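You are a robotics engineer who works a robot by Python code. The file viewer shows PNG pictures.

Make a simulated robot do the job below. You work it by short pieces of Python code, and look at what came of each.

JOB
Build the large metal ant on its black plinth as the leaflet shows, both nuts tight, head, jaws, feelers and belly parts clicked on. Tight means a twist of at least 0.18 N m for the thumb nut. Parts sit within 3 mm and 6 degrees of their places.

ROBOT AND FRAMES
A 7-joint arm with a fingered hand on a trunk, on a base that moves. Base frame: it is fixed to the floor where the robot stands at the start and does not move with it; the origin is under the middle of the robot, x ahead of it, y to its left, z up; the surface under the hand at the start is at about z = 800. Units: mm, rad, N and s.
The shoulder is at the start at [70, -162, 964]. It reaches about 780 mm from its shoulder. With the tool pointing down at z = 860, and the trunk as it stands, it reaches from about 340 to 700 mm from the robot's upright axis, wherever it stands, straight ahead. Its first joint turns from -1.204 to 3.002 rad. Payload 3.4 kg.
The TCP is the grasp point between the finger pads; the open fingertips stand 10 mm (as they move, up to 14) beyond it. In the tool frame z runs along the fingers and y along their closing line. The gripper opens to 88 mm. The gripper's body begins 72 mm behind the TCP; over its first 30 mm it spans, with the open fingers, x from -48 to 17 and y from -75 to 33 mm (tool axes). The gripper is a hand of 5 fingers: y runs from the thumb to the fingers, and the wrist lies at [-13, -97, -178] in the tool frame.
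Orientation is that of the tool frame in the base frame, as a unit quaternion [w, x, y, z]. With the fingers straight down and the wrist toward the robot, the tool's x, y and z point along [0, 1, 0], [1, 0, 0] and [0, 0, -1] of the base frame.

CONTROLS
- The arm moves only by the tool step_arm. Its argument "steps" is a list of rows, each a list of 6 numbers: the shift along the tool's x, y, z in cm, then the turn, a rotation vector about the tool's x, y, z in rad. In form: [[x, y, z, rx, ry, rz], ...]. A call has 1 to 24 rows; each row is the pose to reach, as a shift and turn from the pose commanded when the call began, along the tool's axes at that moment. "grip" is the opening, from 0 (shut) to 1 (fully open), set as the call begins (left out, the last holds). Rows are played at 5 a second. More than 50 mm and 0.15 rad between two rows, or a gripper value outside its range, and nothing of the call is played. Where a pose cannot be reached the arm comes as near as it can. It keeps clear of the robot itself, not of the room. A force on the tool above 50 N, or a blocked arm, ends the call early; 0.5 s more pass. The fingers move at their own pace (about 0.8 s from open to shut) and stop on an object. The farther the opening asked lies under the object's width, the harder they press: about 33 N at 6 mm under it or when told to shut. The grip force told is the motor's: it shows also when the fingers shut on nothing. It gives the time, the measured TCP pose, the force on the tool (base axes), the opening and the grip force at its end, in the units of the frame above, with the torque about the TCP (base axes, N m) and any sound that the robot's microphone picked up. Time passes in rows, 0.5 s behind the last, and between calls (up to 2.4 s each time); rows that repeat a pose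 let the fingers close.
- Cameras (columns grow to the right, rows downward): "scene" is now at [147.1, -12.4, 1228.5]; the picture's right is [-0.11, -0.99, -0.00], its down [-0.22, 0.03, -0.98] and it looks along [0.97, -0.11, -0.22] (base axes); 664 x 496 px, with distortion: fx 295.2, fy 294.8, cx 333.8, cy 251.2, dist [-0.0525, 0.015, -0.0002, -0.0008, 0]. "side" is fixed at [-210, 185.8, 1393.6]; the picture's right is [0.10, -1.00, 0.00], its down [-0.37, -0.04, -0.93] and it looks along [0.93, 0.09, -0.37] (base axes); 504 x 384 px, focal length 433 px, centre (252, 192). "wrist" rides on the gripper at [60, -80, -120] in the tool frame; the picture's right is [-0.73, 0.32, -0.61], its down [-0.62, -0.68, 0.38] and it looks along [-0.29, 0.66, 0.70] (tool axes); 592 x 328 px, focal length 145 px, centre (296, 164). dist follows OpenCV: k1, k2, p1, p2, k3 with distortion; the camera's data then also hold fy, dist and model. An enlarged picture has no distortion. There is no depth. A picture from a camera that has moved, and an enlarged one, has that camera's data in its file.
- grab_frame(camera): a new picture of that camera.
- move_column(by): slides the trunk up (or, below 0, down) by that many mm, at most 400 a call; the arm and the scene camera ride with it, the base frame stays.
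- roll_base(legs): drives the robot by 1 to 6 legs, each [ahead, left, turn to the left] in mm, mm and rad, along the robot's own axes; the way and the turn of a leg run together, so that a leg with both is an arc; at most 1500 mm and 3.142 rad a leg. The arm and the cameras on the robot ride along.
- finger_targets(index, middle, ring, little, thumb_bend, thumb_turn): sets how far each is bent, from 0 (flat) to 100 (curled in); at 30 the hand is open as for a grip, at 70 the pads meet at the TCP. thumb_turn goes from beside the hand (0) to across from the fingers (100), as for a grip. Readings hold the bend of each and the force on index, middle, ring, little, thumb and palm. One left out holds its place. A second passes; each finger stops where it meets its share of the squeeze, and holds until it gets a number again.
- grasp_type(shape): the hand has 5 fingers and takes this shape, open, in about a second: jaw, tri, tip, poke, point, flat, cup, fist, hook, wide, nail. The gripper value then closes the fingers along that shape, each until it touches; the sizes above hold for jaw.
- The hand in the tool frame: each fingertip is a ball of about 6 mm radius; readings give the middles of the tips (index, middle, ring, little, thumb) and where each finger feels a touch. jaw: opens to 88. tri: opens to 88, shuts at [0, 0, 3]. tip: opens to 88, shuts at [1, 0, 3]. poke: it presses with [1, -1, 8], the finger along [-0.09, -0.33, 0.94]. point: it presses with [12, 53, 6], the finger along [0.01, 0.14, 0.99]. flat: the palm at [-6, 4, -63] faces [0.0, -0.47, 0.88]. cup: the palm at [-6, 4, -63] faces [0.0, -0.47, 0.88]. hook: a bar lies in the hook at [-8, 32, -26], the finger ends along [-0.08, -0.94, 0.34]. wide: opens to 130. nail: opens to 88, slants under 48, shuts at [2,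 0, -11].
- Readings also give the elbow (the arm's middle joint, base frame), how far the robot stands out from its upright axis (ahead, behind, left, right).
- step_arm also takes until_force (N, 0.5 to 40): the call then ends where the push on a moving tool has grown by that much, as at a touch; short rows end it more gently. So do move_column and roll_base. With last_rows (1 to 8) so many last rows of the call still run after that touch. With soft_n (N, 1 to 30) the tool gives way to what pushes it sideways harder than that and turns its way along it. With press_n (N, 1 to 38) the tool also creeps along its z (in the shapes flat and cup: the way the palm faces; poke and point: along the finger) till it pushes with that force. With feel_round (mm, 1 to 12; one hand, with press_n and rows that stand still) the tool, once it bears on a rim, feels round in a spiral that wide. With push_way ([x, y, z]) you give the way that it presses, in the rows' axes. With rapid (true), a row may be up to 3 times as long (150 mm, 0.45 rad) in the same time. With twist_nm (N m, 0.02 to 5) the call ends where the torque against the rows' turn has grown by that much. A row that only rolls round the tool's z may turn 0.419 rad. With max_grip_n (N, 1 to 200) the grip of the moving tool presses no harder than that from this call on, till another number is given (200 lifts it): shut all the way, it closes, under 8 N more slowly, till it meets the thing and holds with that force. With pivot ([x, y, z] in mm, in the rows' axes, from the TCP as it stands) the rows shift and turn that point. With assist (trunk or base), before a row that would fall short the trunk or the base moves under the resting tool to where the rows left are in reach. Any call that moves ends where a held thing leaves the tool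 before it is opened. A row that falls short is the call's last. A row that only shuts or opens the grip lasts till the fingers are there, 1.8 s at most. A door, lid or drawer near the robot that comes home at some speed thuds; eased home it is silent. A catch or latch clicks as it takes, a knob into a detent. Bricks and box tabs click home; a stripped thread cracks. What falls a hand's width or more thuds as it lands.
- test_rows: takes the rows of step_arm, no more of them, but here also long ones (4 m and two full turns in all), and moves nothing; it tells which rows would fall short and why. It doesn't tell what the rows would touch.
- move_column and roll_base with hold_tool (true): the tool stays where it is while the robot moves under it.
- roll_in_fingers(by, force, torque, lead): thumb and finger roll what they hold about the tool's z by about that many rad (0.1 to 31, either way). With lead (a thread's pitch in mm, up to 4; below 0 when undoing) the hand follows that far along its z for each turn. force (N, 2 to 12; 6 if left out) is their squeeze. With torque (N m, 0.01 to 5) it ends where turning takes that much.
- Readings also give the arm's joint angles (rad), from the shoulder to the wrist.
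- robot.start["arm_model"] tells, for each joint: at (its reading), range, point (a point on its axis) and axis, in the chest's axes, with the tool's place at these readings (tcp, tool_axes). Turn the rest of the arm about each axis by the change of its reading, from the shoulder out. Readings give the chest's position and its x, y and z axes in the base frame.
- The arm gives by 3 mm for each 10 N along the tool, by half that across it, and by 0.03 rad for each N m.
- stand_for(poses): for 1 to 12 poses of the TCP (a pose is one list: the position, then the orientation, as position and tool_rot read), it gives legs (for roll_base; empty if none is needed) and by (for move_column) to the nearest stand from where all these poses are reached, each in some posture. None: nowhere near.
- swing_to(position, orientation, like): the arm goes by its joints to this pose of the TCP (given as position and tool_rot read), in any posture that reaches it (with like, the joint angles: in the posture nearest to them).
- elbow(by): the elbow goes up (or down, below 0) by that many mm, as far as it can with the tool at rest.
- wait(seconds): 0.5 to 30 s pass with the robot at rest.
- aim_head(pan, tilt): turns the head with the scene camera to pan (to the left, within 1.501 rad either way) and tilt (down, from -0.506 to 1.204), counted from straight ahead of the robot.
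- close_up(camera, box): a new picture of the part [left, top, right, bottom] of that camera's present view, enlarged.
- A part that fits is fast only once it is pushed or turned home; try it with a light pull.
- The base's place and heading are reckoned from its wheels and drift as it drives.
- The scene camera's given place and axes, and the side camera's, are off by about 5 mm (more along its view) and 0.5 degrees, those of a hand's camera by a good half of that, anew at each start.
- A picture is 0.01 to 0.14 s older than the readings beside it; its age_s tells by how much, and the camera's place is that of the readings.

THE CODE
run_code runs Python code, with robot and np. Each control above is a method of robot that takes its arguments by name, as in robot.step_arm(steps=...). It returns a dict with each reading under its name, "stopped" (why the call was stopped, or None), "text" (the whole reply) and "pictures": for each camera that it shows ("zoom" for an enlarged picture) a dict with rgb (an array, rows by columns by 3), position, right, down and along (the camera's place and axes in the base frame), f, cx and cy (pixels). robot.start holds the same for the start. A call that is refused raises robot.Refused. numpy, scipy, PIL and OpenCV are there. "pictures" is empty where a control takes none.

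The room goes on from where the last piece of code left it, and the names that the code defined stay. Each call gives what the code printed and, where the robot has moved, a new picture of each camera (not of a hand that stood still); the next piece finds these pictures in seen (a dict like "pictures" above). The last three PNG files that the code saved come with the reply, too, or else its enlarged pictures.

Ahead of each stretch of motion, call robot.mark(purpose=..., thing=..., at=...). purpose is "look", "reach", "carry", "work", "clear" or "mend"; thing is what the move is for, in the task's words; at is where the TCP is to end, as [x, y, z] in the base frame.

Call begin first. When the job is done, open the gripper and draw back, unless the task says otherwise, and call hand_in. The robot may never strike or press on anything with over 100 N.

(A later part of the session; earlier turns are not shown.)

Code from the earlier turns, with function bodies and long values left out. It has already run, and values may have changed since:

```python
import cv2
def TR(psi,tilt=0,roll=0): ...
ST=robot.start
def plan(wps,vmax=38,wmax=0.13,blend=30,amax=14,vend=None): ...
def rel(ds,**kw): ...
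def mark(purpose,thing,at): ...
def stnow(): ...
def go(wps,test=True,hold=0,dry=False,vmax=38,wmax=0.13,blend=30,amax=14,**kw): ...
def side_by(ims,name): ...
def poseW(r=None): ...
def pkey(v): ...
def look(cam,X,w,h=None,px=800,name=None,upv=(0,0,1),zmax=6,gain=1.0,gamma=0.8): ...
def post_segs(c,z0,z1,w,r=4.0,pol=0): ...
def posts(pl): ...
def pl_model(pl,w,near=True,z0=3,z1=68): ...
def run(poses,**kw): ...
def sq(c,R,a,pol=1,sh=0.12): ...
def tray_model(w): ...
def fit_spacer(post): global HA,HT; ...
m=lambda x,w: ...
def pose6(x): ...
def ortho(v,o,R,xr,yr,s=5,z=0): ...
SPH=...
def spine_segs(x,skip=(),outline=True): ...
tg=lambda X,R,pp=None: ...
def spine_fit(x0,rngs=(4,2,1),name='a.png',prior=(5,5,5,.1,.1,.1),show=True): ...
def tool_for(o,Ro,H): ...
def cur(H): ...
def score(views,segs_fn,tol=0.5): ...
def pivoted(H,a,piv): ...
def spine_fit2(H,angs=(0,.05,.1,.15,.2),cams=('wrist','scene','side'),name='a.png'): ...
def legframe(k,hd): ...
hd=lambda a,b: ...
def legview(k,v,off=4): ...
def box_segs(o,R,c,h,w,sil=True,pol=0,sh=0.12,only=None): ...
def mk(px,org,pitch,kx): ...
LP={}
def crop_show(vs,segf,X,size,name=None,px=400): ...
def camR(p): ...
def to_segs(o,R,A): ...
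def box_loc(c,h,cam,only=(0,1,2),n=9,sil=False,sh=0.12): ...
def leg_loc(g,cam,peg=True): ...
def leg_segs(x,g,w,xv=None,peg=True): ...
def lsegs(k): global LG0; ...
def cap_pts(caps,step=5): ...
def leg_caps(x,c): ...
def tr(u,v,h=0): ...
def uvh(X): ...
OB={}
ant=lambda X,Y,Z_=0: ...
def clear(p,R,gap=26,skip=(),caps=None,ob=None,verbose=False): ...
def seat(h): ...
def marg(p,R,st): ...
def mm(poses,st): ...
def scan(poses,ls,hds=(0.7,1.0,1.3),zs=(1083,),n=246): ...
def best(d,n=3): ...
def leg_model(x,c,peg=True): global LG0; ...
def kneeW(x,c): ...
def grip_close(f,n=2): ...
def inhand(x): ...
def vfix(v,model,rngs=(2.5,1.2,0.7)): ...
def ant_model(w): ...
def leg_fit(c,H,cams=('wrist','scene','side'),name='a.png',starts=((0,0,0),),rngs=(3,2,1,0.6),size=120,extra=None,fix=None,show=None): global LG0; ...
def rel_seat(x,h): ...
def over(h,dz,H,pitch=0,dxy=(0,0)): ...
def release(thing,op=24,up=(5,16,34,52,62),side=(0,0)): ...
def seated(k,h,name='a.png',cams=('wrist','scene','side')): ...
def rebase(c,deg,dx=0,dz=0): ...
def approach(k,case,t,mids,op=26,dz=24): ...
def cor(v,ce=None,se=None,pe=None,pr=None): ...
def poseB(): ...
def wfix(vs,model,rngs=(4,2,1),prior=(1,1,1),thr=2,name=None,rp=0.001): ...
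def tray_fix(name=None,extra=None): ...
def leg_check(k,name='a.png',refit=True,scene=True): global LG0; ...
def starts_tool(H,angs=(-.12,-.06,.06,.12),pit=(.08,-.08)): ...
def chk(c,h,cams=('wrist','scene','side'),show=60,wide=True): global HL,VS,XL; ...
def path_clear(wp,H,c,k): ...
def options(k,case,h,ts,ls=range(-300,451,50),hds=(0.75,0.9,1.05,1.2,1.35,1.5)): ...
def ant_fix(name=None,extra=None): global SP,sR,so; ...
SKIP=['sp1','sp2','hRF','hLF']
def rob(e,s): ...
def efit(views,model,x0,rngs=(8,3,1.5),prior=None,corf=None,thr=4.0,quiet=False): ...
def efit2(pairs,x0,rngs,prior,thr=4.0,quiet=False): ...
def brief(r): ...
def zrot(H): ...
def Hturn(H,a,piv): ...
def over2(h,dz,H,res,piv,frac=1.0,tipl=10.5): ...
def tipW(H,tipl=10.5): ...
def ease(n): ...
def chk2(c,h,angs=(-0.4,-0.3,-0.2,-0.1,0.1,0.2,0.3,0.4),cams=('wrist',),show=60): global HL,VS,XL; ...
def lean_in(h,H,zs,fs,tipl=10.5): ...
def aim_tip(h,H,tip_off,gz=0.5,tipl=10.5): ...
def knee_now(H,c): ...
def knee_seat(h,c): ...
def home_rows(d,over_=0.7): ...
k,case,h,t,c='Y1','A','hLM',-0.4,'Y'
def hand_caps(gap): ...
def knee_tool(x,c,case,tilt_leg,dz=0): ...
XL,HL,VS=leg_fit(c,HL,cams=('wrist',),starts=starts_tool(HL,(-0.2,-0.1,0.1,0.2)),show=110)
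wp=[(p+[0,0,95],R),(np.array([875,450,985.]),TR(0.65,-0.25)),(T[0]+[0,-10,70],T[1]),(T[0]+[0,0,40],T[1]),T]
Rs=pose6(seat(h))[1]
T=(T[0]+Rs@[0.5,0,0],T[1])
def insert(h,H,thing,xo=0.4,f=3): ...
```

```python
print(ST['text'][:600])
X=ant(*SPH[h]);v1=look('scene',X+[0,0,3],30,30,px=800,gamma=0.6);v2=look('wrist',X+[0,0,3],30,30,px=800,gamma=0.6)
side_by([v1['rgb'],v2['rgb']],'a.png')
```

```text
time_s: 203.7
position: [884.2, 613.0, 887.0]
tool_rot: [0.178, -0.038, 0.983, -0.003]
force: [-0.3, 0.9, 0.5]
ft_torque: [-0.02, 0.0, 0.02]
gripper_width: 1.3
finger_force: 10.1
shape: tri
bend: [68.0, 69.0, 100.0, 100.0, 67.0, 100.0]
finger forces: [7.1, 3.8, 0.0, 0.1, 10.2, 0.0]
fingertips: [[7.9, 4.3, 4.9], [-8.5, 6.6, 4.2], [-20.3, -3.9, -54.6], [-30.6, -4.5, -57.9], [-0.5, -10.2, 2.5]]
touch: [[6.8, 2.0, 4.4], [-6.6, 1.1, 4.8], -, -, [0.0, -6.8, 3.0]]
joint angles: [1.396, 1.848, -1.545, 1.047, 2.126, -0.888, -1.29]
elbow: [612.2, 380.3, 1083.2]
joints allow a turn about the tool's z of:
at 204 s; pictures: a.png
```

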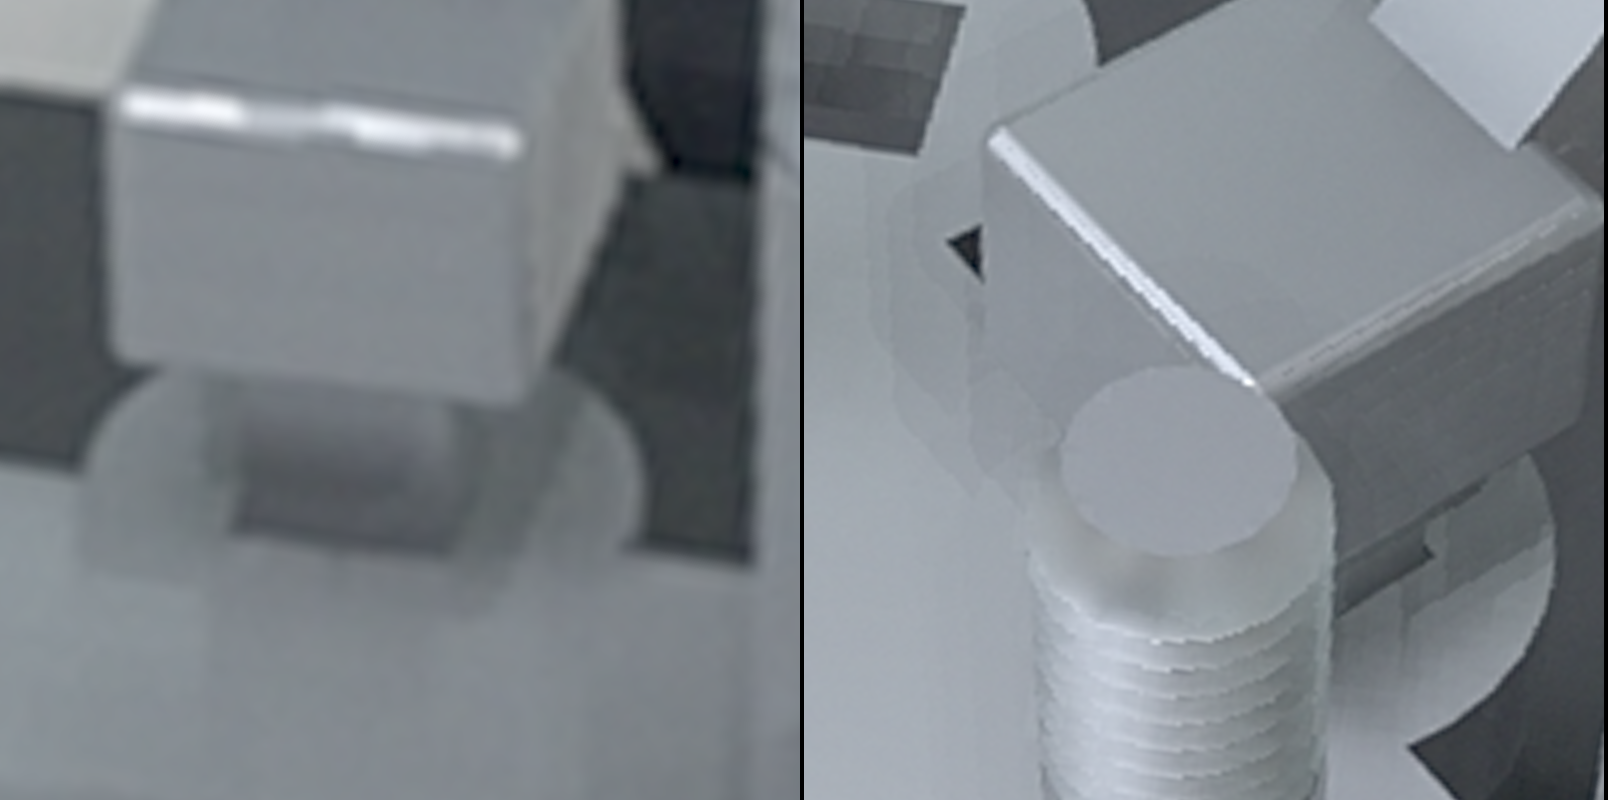

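```python
def insert2(h,H,thing,xo=0.9,f=4,pitch=-0.012,zs=((0,1),(10.0,1),(9,1),(7.7,1),(6.2,1),(4.5,0.6),(2.5,0.3),(1,0),(0,0),(-0.7,0))):
    z0=(pose6(cur(H))[0]-ant(*SPH[h]))[2];mark('work',thing,over(h,0,H)[0])
    ps=[over(h,z0+0.3 if i==0 else min(z,z0),H,pitch=pitch*w,dxy=(xo*w,0)) for i,(z,w) in enumerate(zs)]
    return run(ps,until_force=f)
r=insert2(h,HL,'yellow leg');chk2(c,h,angs=(-0.1,0.1),cams=('wrist','scene'),show=60)
```

```text
stopped: no | time_s=206.1 force=[-1.4, -0.5, 0.2] gripper_width=1.9 finger forces=[6.2, 4.7, 0.1, 0.0, 10.3, 0.1] joint angles=[1.41, 1.89, -1.61, 1.14, 2.13, -0.77, -1.3] elbow [ 681.  193. 1084.]
   > touch: [[5.3, 2.0, 2.8], [-8.1, 2.2, 3.0], -, -, [-0.3, -7.7, 2.8]]
   at [859.37 635.21 878.8 ] off [-0.01 -0.96  0.45] deg [-0.09 -0.21 -0.25]
efit n 488 median 0.05 inliers 0.96 | hand fix [ 0.23 -0.1   0.1 ] [ 0.   -0.03  0.11] spine moved [ 0.04 -0.18] -0.27
view fixes [[-0.2, 0.24]]
252; 250; 249; 252; 250; efit n 319 median 0.07 inliers 0.89 | leg [827.57 631.18 847.76] [ 3.25 -0.27  1.86] knee in tool [-2.63 -3.49  2.87]
peg root in socket frame [ 0.08 -0.14  0.63] tip [ 0.12  0.2  -9.86] yaw,pitch,roll [ 0.8  -0.27  1.86]
[7.4, 5.5, 2.7] [-0.5, -10.2, 2.5] leg y in tool [-0.06  1.   -0.01]
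at 206 s; pictures: scene, wrist, side, a.png
```

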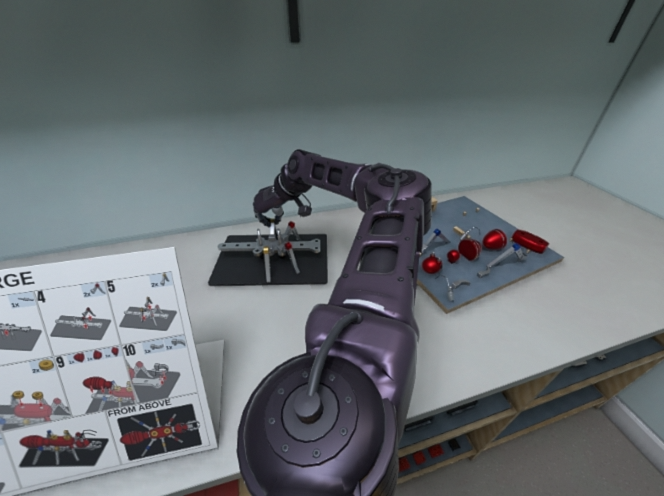

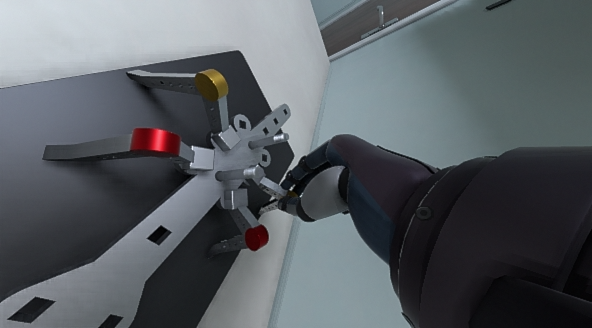

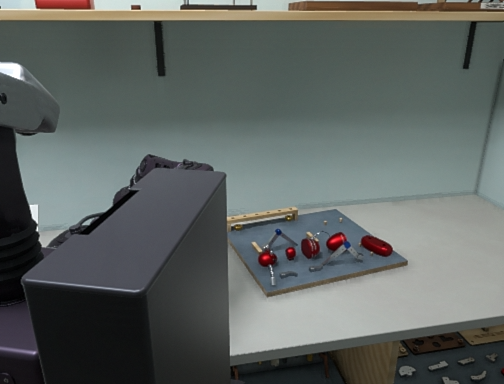

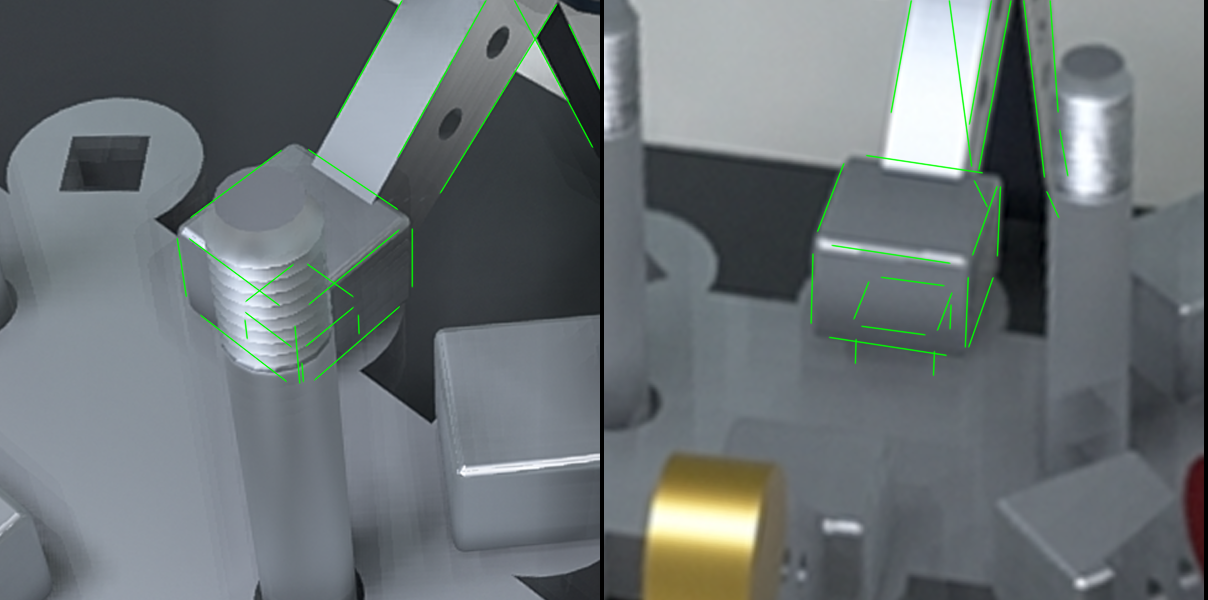

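```python
SKIP.append('hLM');release('yellow leg'); seated('Y1','hLM',cams=('wrist','scene'))
for k_,cs,h_,ts in (('B1','A','hLR',(-1.0,-0.9,-0.8,-0.7,-0.6)),('B2','B','hRR',(-0.6,-0.3,0,0.3))):
    options(k_,cs,h_,ts,ls=(250,300,363),hds=(0.7,0.9,1.1,1.3,1.495))
```

```text
stopped: no | time_s=208.8 force=[0.4, 0.2, -0.1] gripper_width=24.0 finger forces=[0.0, 0.0, 0.0, 0.0, 0.0, 0.1] joint angles=[1.34, 1.9, -1.34, 1.13, 2.0, -0.95, -1.2] elbow [ 679.  188. 1097.]
   at [860.53 634.78 941.66]
efit n 529 median 0.06 inliers 0.98 | hand fix [-1.29  1.   -0.33] [-0.01 -0.    0.06] spine moved [0.07 0.11] 0.04
view fixes [[-0.1, 0.14]]
efit n 345 median 0.10 inliers 0.94 | leg [827.4  631.17 847.67] [3.58 0.44 0.12] knee in tool [22.39 -2.11 60.01]
peg root in socket frame [-0.18 -0.26  0.55] tip [-0.26 -0.24 -9.95] yaw,pitch,roll [1.09 0.44 0.12]
t -1.00 pick [((363, 1.495, 1083), 0.37), ((363, 1.3, 1083), 0.34)] place [((300, 1.1, 1083), 0.6), ((250, 1.1, 1083), 0.56)] both [((363, 1.495, 1083), 0.36), ((363, 1.1, 1083), 0.31), ((300, 1.3, 1083), 0.18), ((300, 1.495, 1083), 0.18)] now 0.40 0.40 [(5.4, 'head')] [(4.0, 'Y1')]
t -0.90 pick [((363, 1.495, 1083), 0.39), ((363, 1.1, 1083), 0.37)] place [((300, 1.1, 1083), 0.5), ((250, 1.3, 1083), 0.47)] both [((363, 1.1, 1083), 0.37), ((363, 1.495, 1083), 0.32), ((363, 1.3, 1083), 0.32), ((300, 1.3, 1083), 0.28)] now 0.36 0.38 [(8.3, 'head')] [(7.1, 'Y1')]
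t -0.80 pick [((363, 1.1, 1083), 0.38), ((363, 0.9, 1083), 0.38)] place [((250, 1.3, 1083), 0.45), ((300, 1.3, 1083), 0.4)] both [((363, 1.1, 1083), 0.31), ((300, 1.1, 1083), 0.3), ((363, 1.3, 1083), 0.29), ((250, 1.3, 1083), 0.28)] now 0.33 0.28 [(11.6, 'head')] [(10.3, 'Y1')]
t -0.70 pick [((363, 0.9, 1083), 0.5), ((300, 1.1, 1083), 0.38)] place [((250, 1.495, 1083), 0.3), ((300, 1.3, 1083), 0.28)] both [((363, 1.3, 1083), 0.22), ((300, 1.495, 1083), 0.22), ((250, 1.3, 1083), 0.22), ((300, 1.3, 1083), 0.2)] now 0.31 0.17 [(15.1, 'head')] [(13.5, 'Y1')]
t -0.60 pick [((363, 0.9, 1083), 0.55), ((300, 0.9, 1083), 0.4)] place [((300, 1.495, 1083), 0.06), ((250, 1.495, 1083), 0.05)] both [((300, 1.495, 1083), 0.06), ((250, 1.495, 1083), 0.05), ((300, 1.3, 1083), 0.03), ((363, 1.3, 1083), -0.01)] now 0.24 -0.02 [(18.7, 'head')] [(16.8, 'Y1')]
t -0.60 pick [((363, 0.7, 1083), 0.59), ((300, 0.7, 1083), 0.55)] place [((363, 1.495, 1083), 0.45), ((250, 0.7, 1083), 0.32)] both [((250, 0.7, 1083), 0.32), ((300, 0.7, 1083), 0.31), ((363, 0.7, 1083), 0.27), ((250, 0.9, 1083), 0.27)] now -0.01 0.44 [(22.6, 'bel2')] [(34.5, 'Y2')]
t -0.30 pick [((300, 0.7, 1083), 0.55), ((250, 0.7, 1083), 0.54)] place [((300, 1.495, 1083), 0.54), ((363, 1.495, 1083), 0.53)] both [((300, 0.7, 1083), 0.46), ((363, 0.7, 1083), 0.42), ((250, 0.7, 1083), 0.42), ((300, 0.9, 1083), 0.38)] now -1.00 0.52 [(23.2, 'bel2')] [(34.5, 'Y2')]
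t 0.00 pick [((250, 0.7, 1083), 0.5), ((250, 0.9, 1083), 0.38)] place [((300, 1.495, 1083), 0.59), ((300, 0.7, 1083), 0.58)] both [((250, 0.7, 1083), 0.5), ((250, 0.9, 1083), 0.38), ((300, 0.7, 1083), 0.37), ((250, 1.1, 1083), 0.35)] now -1.00 0.53 [(21.1, 'bel2')] [(31.2, 'posts')]
t 0.30 pick [((250, 0.7, 1083), 0.33), ((250, 0.9, 1083), 0.21)] place [((300, 0.7, 1083), 0.64), ((300, 0.9, 1083), 0.63)] both [((250, 0.7, 1083), 0.33), ((250, 0.9, 1083), 0.21), ((250, 1.1, 1083), 0.12), ((300, 0.7, 1083), 0.1)] now -1.00 0.57 [(18.4, 'bel2')] [(13.9, 'posts')]
at 209 s; pictures: scene, wrist, side, a.png
```

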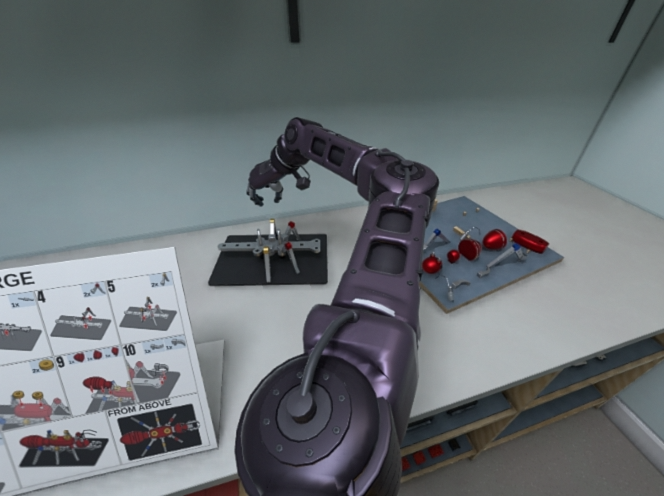

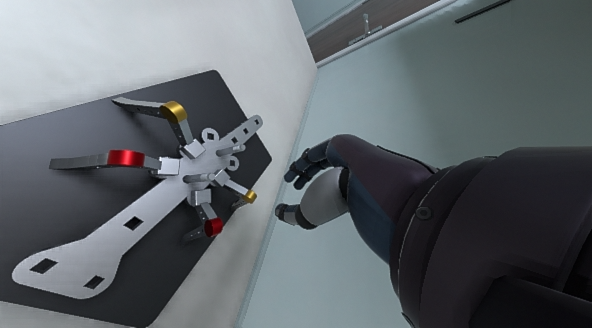

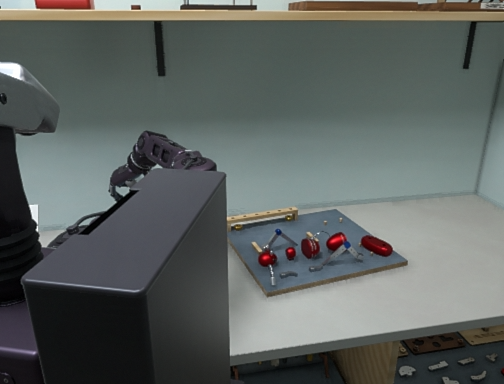

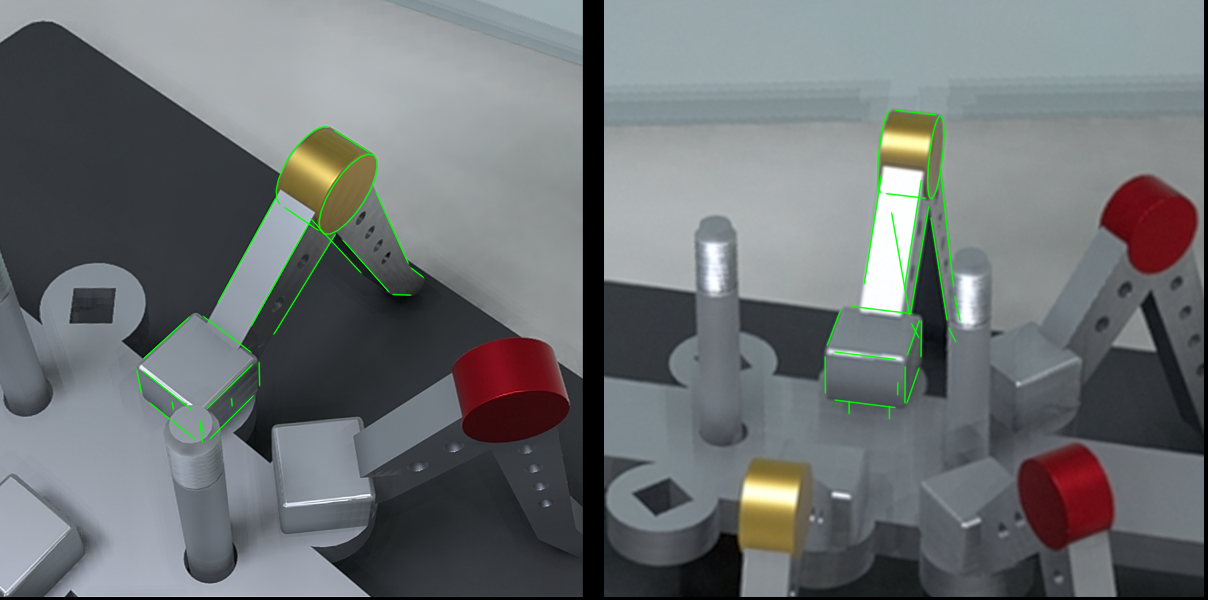

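```python
def who(p,R,gap,key):
    out=[];Q,rq=cap_pts(OB[key])
    for i,cp in enumerate(hand_caps(gap)):
        P,r_=cap_pts([cp]);P=P@R.T+p;out.append((round(float((np.linalg.norm(P[:,None]-Q[None],axis=2)-r_[:,None]-rq[None]).min()),1),i,np.round(cp[0]).tolist(),cp[2]))
    return sorted(out)[:3]
k,case,h,t,c='B1','A','hLR',-0.8,'B'
Tg=knee_tool(LP[k],c,case,t);print(Tg[0],clear(*Tg,38,(k,),verbose=True),who(*Tg,38,'head'))
Tp=knee_tool(seat(h),c,case,t);print(Tp[0],clear(*Tp,36,(k,),verbose=True),who(*Tp,36,'Y1'))
print(OB['head'])
print(np.degrees(np.arctan2(Tg[1][1,1],Tg[1][0,1])),np.degrees(np.arctan2(Tp[1][1,1],Tp[1][0,1])))
mids=[(np.array([850,480,990.]),TR(1.1,-0.45))]
wp=mids+[(Tg[0]+[0,0,75],Tg[1]),(Tg[0]+[0,0,24],Tg[1])];print(min(clear(*a,38,skip=(k,)) for a in plan(wp)));go(wp,dry=True,blend=22)
```

```text
[837.97 218.73 870.04] [(11.6, 'head'), (28.7, 'waist'), (35.7, 'fe1')] [(11.6, 2, [3.0, -30.0, -40.0], 14), (16.5, 1, [1.0, -28.0, -11.0], 9), (31.0, 0, [0.0, -19.0, 4.0], 7.5)]
[856.4  692.43 878.78] [(10.3, 'Y1'), (21.2, 'posts'), (27.5, 'spine')] [(10.3, 2, [3.0, -30.0, -40.0], 14), (12.1, 1, [1.0, -28.0, -11.0], 9), (19.2, 0, [0.0, -18.0, 4.0], 7.5)]
[(array([757.13, 239.73, 830.91]), array([760.7 , 232.56, 830.91]), 22), (array([751.74, 225.87, 845.91]), array([751.74, 225.87, 863.91]), 6), (array([771.43, 235.67, 845.91]), array([771.43, 235.67, 863.91]), 6)]
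30.05042104598518 134.4900294659308
[(31.4, 'head')]
15 every row is in reach
at 209 s; pictures: scene, wrist, side
```

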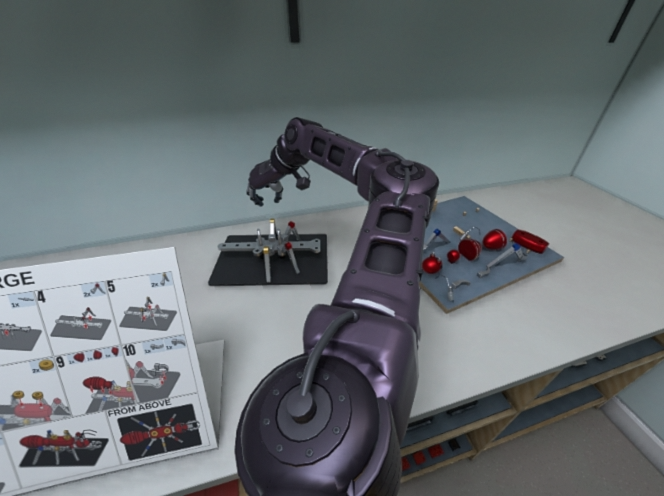

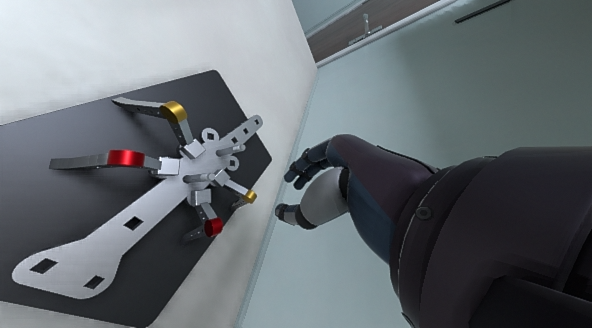

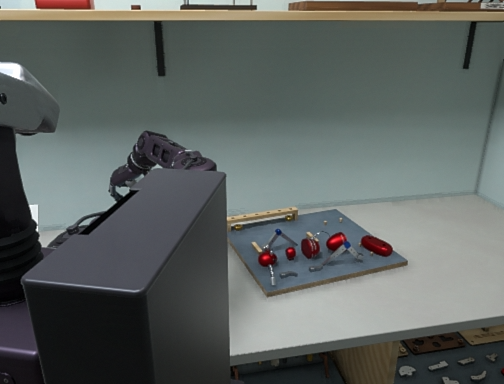

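```python
PINCH=np.array([-1.2,-2.0,3.0])
Tg=knee_tool(LP[k],c,case,t,1.0);wp=mids+[(Tg[0]+[0,0,75],Tg[1]),(Tg[0]+[0,0,24],Tg[1])]
mark('reach','blue leg',Tg[0]);go(wp,blend=22);leg_check(k,scene=False)
```

```text
stopped: no | time_s=212.3 force=[0.5, -0.8, -0.4] gripper_width=24.0 finger forces=[0.1, 0.1, 0.0, 0.0, 0.0, 0.0] joint angles=[1.01, 2.46, -2.09, 1.7, 0.06, -0.74, 1.2] elbow [ 557.  108. 1181.]
   at [838.59 219.67 895.58] off [-0.08  0.16  1.16] deg [-0.06 -0.07  0.05]
efit n 114 median 0.09 inliers 0.92 | hand pose fix [ 1.29 -1.27  0.29] [-0.06 -0.08  0.  ] (was [ 0.88 -0.05 -0.72] )
efit n 213 median 0.05 inliers 0.95 | leg moved [0.4  0.27 0.22] [-0.11 -0.15 -0.  ]
knee in tool [23.2  -1.33 14.52] leg y in tool [-0.  1.  0.] tips [[8.1, 18.0, 2.5], [0.0, -19.0, 1.8]]
at 212 s; pictures: scene, wrist, side, a.png
```

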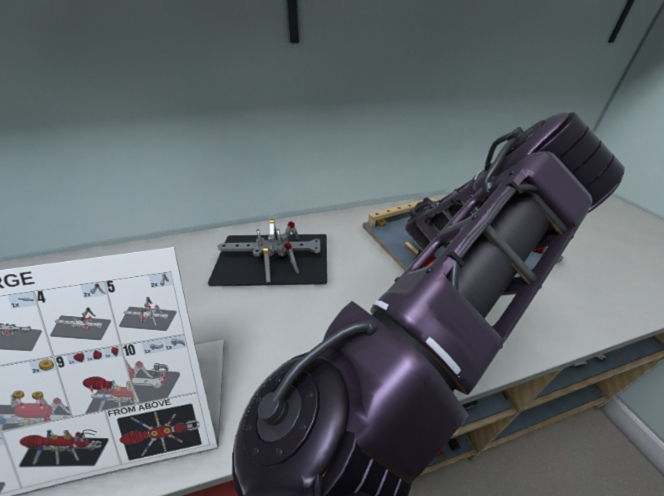

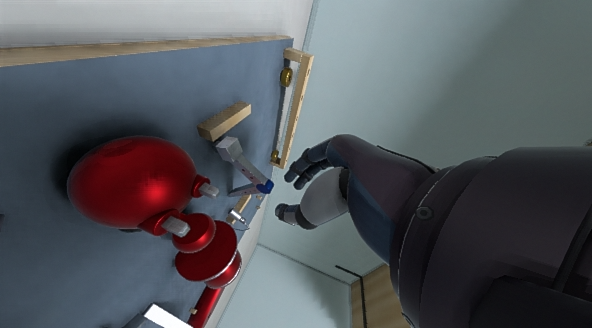

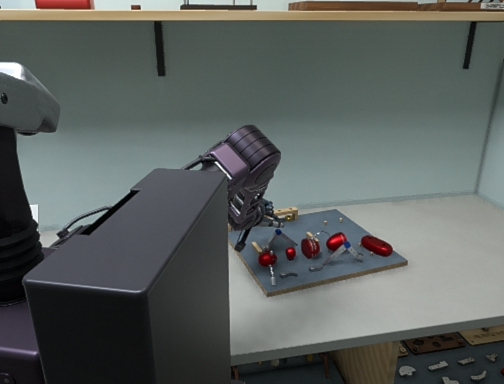

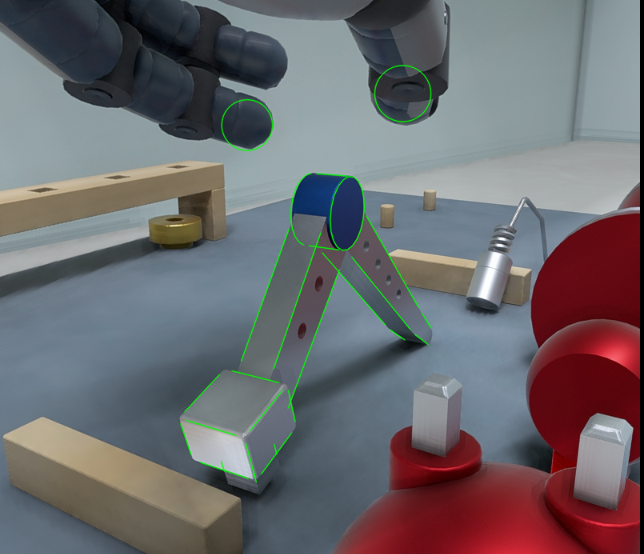

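```python
K_head=look('wrist',tr(50,115,20),130,110,px=1200);K_fe2=look('wrist',tr(215,170,20),130,90,px=1100);K_bel=look('wrist',tr(150,115,20),150,110,px=1100)
Tg=knee_tool(LP[k],c,case,t,0.5); r=run([(Tg[0]+[0,0,z],Tg[1]) for z in (21,15,9,5,2,0)],until_force=2.5); leg_check(k,scene=False);print(ST['fingertips'])
L_head=look('wrist',tr(50,115,20),130,110,px=1200);L_fe2=look('wrist',tr(215,170,20),130,90,px=1100)
side_by([cv2.resize(u['rgb'],None,fx=.7,fy=.7) for u in (K_head,L_head)],'b.png')
```

```text
stopped: no | time_s=214.0 force=[-0.2, 0.7, -0.5] gripper_width=24.0 finger forces=[0.0, 0.1, 0.0, 0.0, 0.0, 0.0] joint angles=[1.1, 2.42, -2.16, 1.66, 0.02, -0.78, 1.21] elbow [ 562.  100. 1159.]
   at [839.04 221.42 867.92] off [-0.04  1.64 -2.2 ] deg [0.06 0.15 0.11]
efit n 75 median 0.15 inliers 0.64 | hand pose fix [-0.26 -1.03  0.91] [-0.09 -0.06  0.  ] (was [-0.52 -0.72 -0.08] )
efit n 219 median 0.06 inliers 0.86 | leg moved [-0.19  0.64  0.21] [-0.11 -0.07  0.06]
knee in tool [-2.19 -2.72  2.91] leg y in tool [-0.  1.  0.] tips [[8.1, 18.0, 2.5], [0.0, -19.0, 1.8]]
[[8.1, 18.0, 2.5], [-8.5, 18.5, 2.5], [-21.6, -5.9, -45.9], [-31.6, -6.4, -52.2], [0.0, -19.0, 1.8]]
at 214 s; pictures: scene, wrist, side, a.png, b.png
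```

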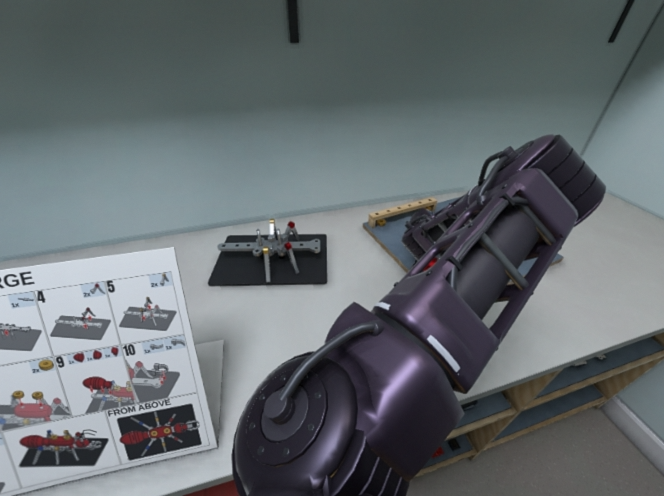

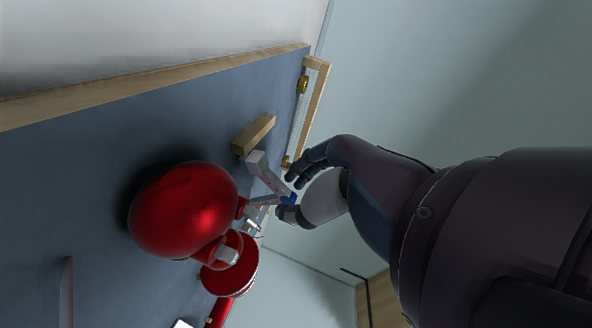

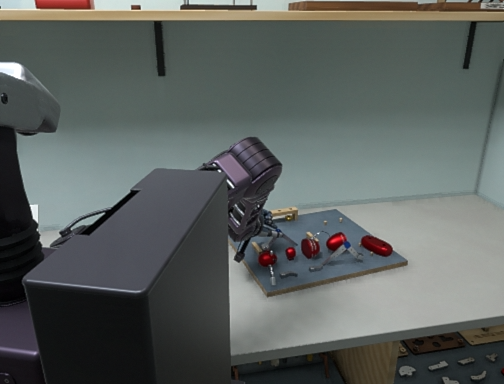

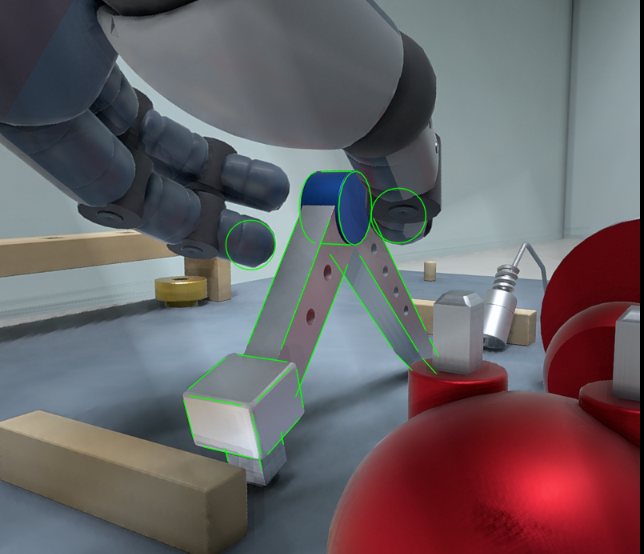

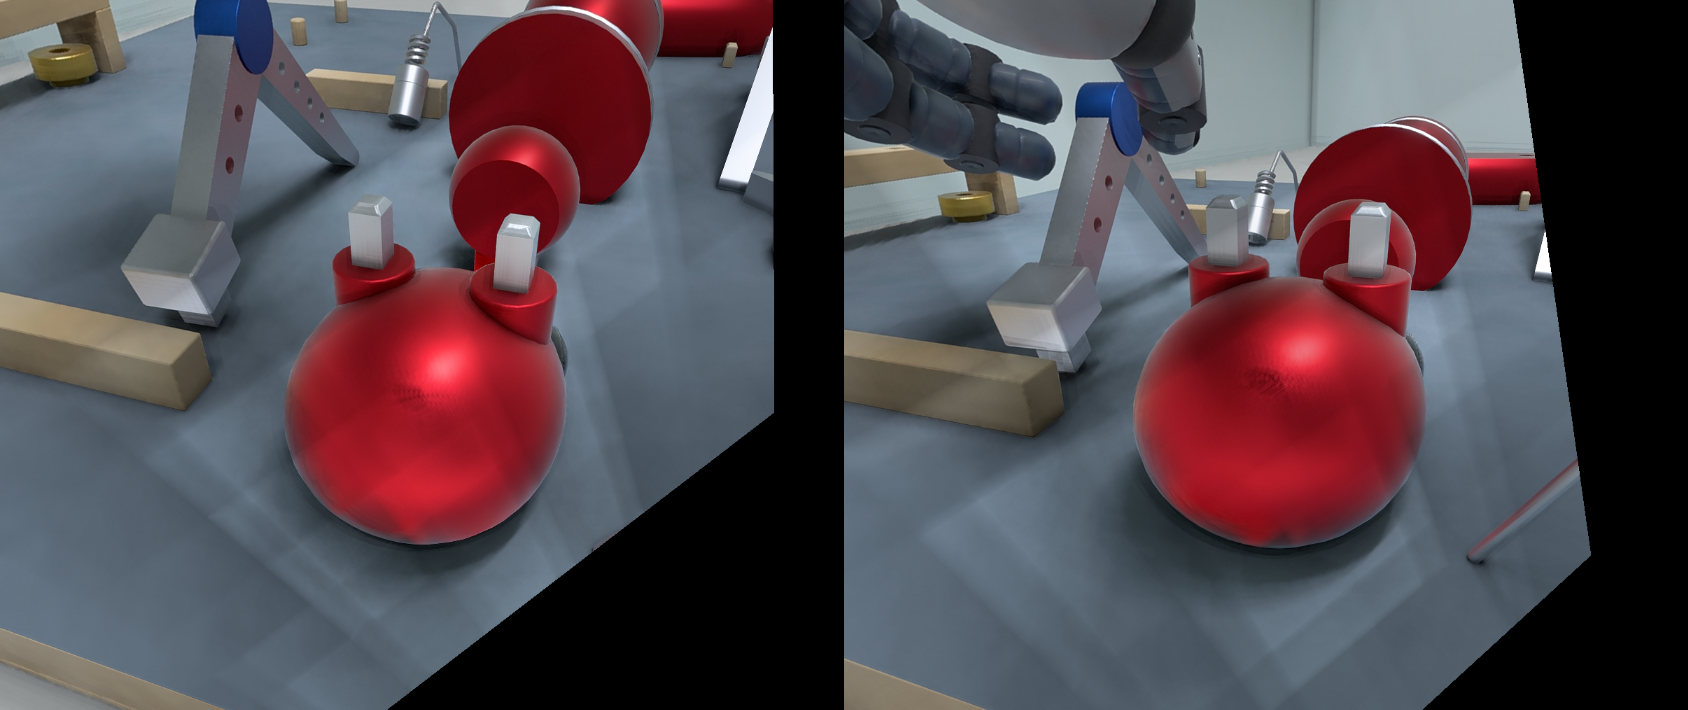

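```python
HL=inhand(LP[k]); r=grip_close(10)
XL,HL,VS=leg_fit(c,HL,cams=('wrist',),starts=starts_tool(HL,(-0.2,-0.1,0.1,0.2)),show=110);print(HL[1][:,1])
p,R=poseW();T=over(h,22,HL)
wp=[(p+[0,0,100],R),(np.array([870,450,1000.]),TR(1.4,-0.6)),(T[0]+[5,-15,85],T[1]),(T[0]+[0,0,45],T[1]),T]
path_clear(wp,HL,c,k);print([round(mm([w],stnow()),2) for w in wp])
go(wp,dry=True,blend=22,vmax=38,amax=10)
```

```text
stopped: no | time_s=215.3 force=[0.1, 0.1, 0.0] gripper_width=2.8 finger forces=[1.7, 2.9, 0.0, 0.0, 4.5, 0.0] joint angles=[1.09, 2.42, -2.16, 1.66, 0.02, -0.78, 1.21] elbow [ 560.   98. 1160.]
   > mean force: [-0.03, 0.29, -0.05]
   > touch: [[6.3, 3.1, 2.9], [-7.1, 3.1, 3.9], -, -, [0.3, -6.2, 3.4]]
   at [839.32 221.01 869.21]
stopped: no | time_s=216.0 force=[0.7, 0.5, 0.5] gripper_width=2.5 finger forces=[3.0, 4.9, 0.0, 0.0, 7.8, 0.0] joint angles=[1.09, 2.42, -2.16, 1.66, 0.02, -0.78, 1.21] elbow [ 560.   98. 1160.]
   > mean force: [0.27, -0.34, 0.43]
   > touch: [[5.9, 3.6, 3.3], [-5.8, 3.3, 4.0], -, -, [-0.2, -5.6, 2.5]]
   at [839.22 221.01 869.31]
[[6.4, 7.6, 3.7], [-6.8, 6.9, 3.9], [-21.5, -5.5, -50.8], [-29.9, -6.8, -55.6], [-0.9, -9.8, 2.8]]
234; 88; 88; 234; 234; 234; 75; efit n 267 median 0.03 inliers 0.91 | leg [826.31 249.46 828.1 ] [-66.02 -16.45   1.52] knee in tool [-2.25 -1.46  3.37]
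[-0.07  0.99  0.07]
clearance hand (21.8, 'head') leg (8.5, 'floor')
[np.float64(0.28), np.float64(0.28), np.float64(0.01), np.float64(0.11), np.float64(0.15)]
24 every row is in reach
at 216 s; pictures: scene, wrist, side, a.png
```

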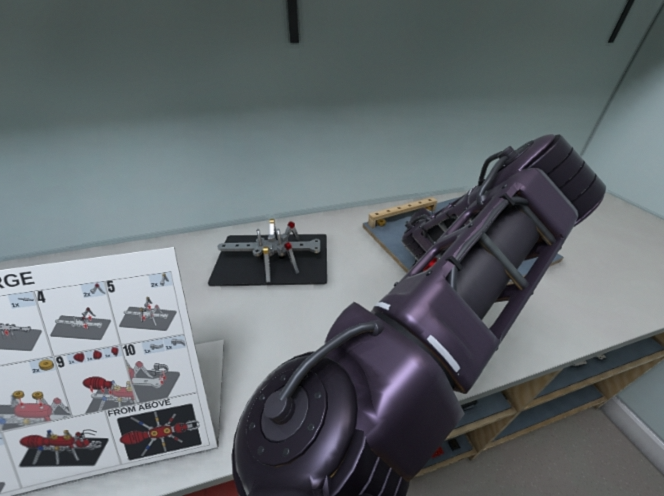

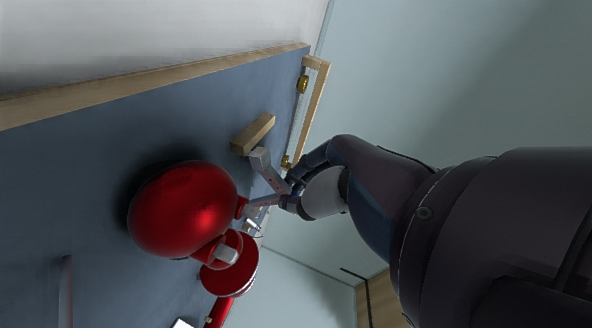

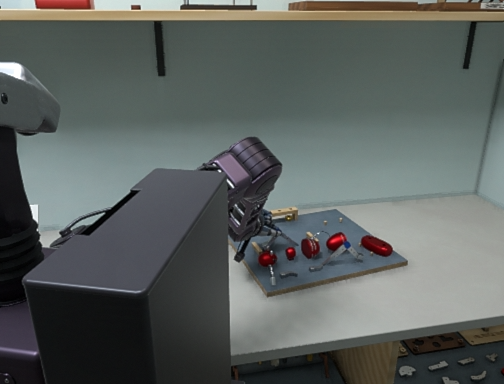

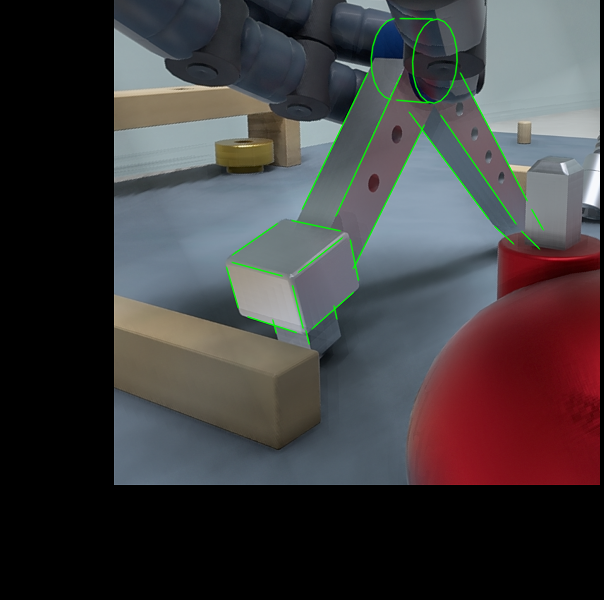

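```python
wp=[(p+[0,0,100],R),(np.array([870,450,995.]),TR(1.4,-0.65)),(T[0]+[8,-18,78],T[1]),(T[0]+[0,0,42],T[1]),T]
path_clear(wp,HL,c,k);print([round(mm([w],stnow()),2) for w in wp+[over(h,0,HL)]],marg(*over(h,0,HL),stnow()))
mark('carry','blue leg',over(h,0,HL)[0])
r=go(wp,blend=22,vmax=38,amax=10);chk2(c,h,angs=(-0.2,-0.1,0.1,0.2),cams=('wrist','scene'),show=80)
```

```text
clearance hand (21.7, 'head') leg (8.3, 'floor')
[np.float64(0.28), np.float64(0.27), -1, np.float64(0.12), np.float64(0.15), -1] None
stopped: no | time_s=221.9 force=[-0.3, 0.3, -1.0] gripper_width=1.8 finger forces=[4.1, 6.4, 0.0, 0.0, 10.4, 0.0] joint angles=[0.85, 1.67, -1.33, 0.65, -0.11, 1.18, 0.5] elbow [ 714.  262. 1081.]
   > touch: [[7.3, 3.8, 3.2], [-7.7, 3.0, 3.1], -, -, [-0.8, -5.9, 2.8]]
   at [857.82 690.26 898.32] off [ 2.6  -1.07 -1.46] deg [ 0.19  0.   -0.22]
efit n 328 median 0.06 inliers 0.95 | hand fix [-0.95  1.48  0.55] [ 0.06 -0.07  0.02] spine moved [ 0.05 -0.11] -0.02
view fixes [[-0.11, 0.13]]
355; 103; 355; 355; 106; 356; 355; efit n 397 median 0.06 inliers 0.94 | leg [827.85 662.33 869.18] [45.21 -0.23  3.81] knee in tool [-3.07 -1.78  3.37]
peg root in socket frame [ 1.82 -0.33 22.06] tip [ 1.85  0.37 11.58] yaw,pitch,roll [ 0.75 -0.23  3.81]
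[7.1, 7.5, 3.9] [-1.1, -9.6, 2.7] leg y in tool [-0.1   0.99  0.02]
at 222 s; pictures: scene, wrist, side, a.png
```

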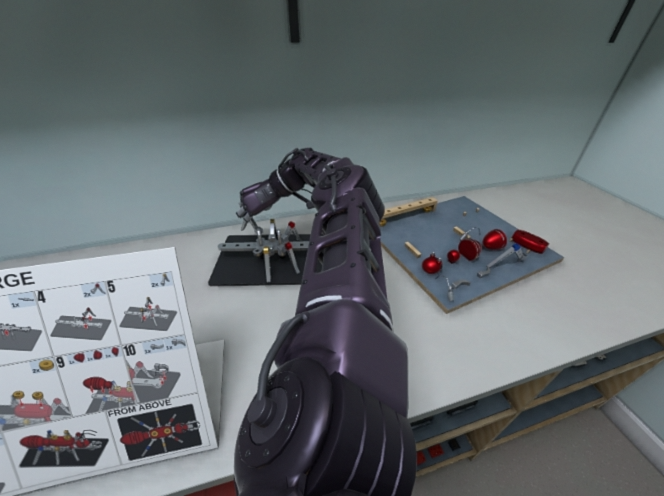

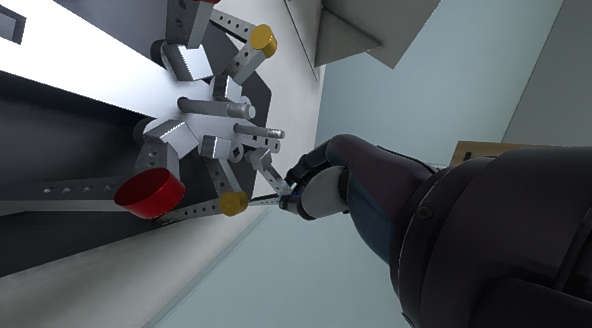

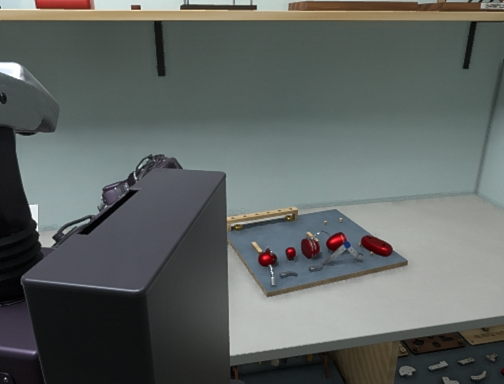

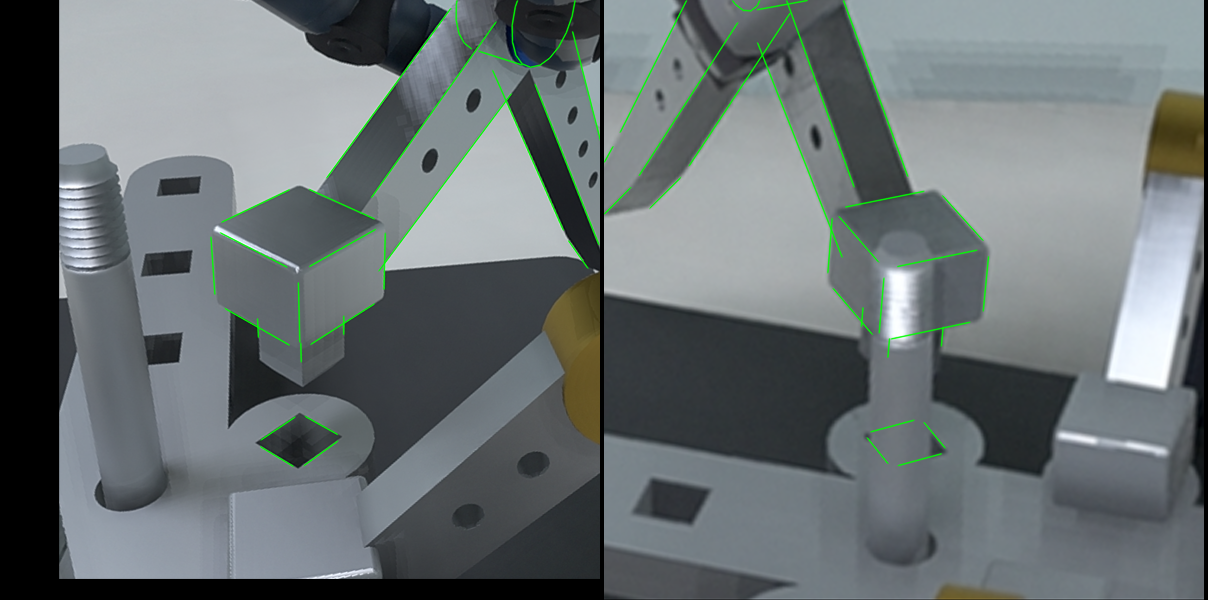

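```python
T0=over(h,-0.7,HL);print(clear(*T0,18,(k,),verbose=True),who(*T0,18,'R2'),who(*T0,36,'Y1'))
cam=T0[0]+T0[1]@[60,-80,-120];print(cam,kneeW(LP['R2'],'R'),T0[1].T@(kneeW(LP['R2'],'R')-T0[0]))
go([over(h,13,HL),T0,(T0[0]+[0,0,60],T0[1])],dry=True,vmax=12,blend=2)
p,R=poseW();v=look('scene',p+R@[60,-80,-120],150,150,px=800,name='a.png')
```

```text
[(10.9, 'Y1'), (14.5, 'posts'), (26.1, 'spine')] [(44.8, 19, [63, -88, -128], 20), (50.1, 2, [3.0, -27.0, -39.0], 14), (50.3, 18, [-13, -60, -128], 44)] [(9.7, 2, [3.0, -30.0, -40.0], 14), (12.0, 1, [1.0, -28.0, -11.0], 9), (19.2, 0, [0.0, -18.0, 4.0], 7.5)]
[830.25 543.86 922.71] [851.54 582.87 877.16] [ 61.51 -67.94 -57.54]
8 every row is in reach
at 222 s; pictures: scene, wrist, side, a.png
```

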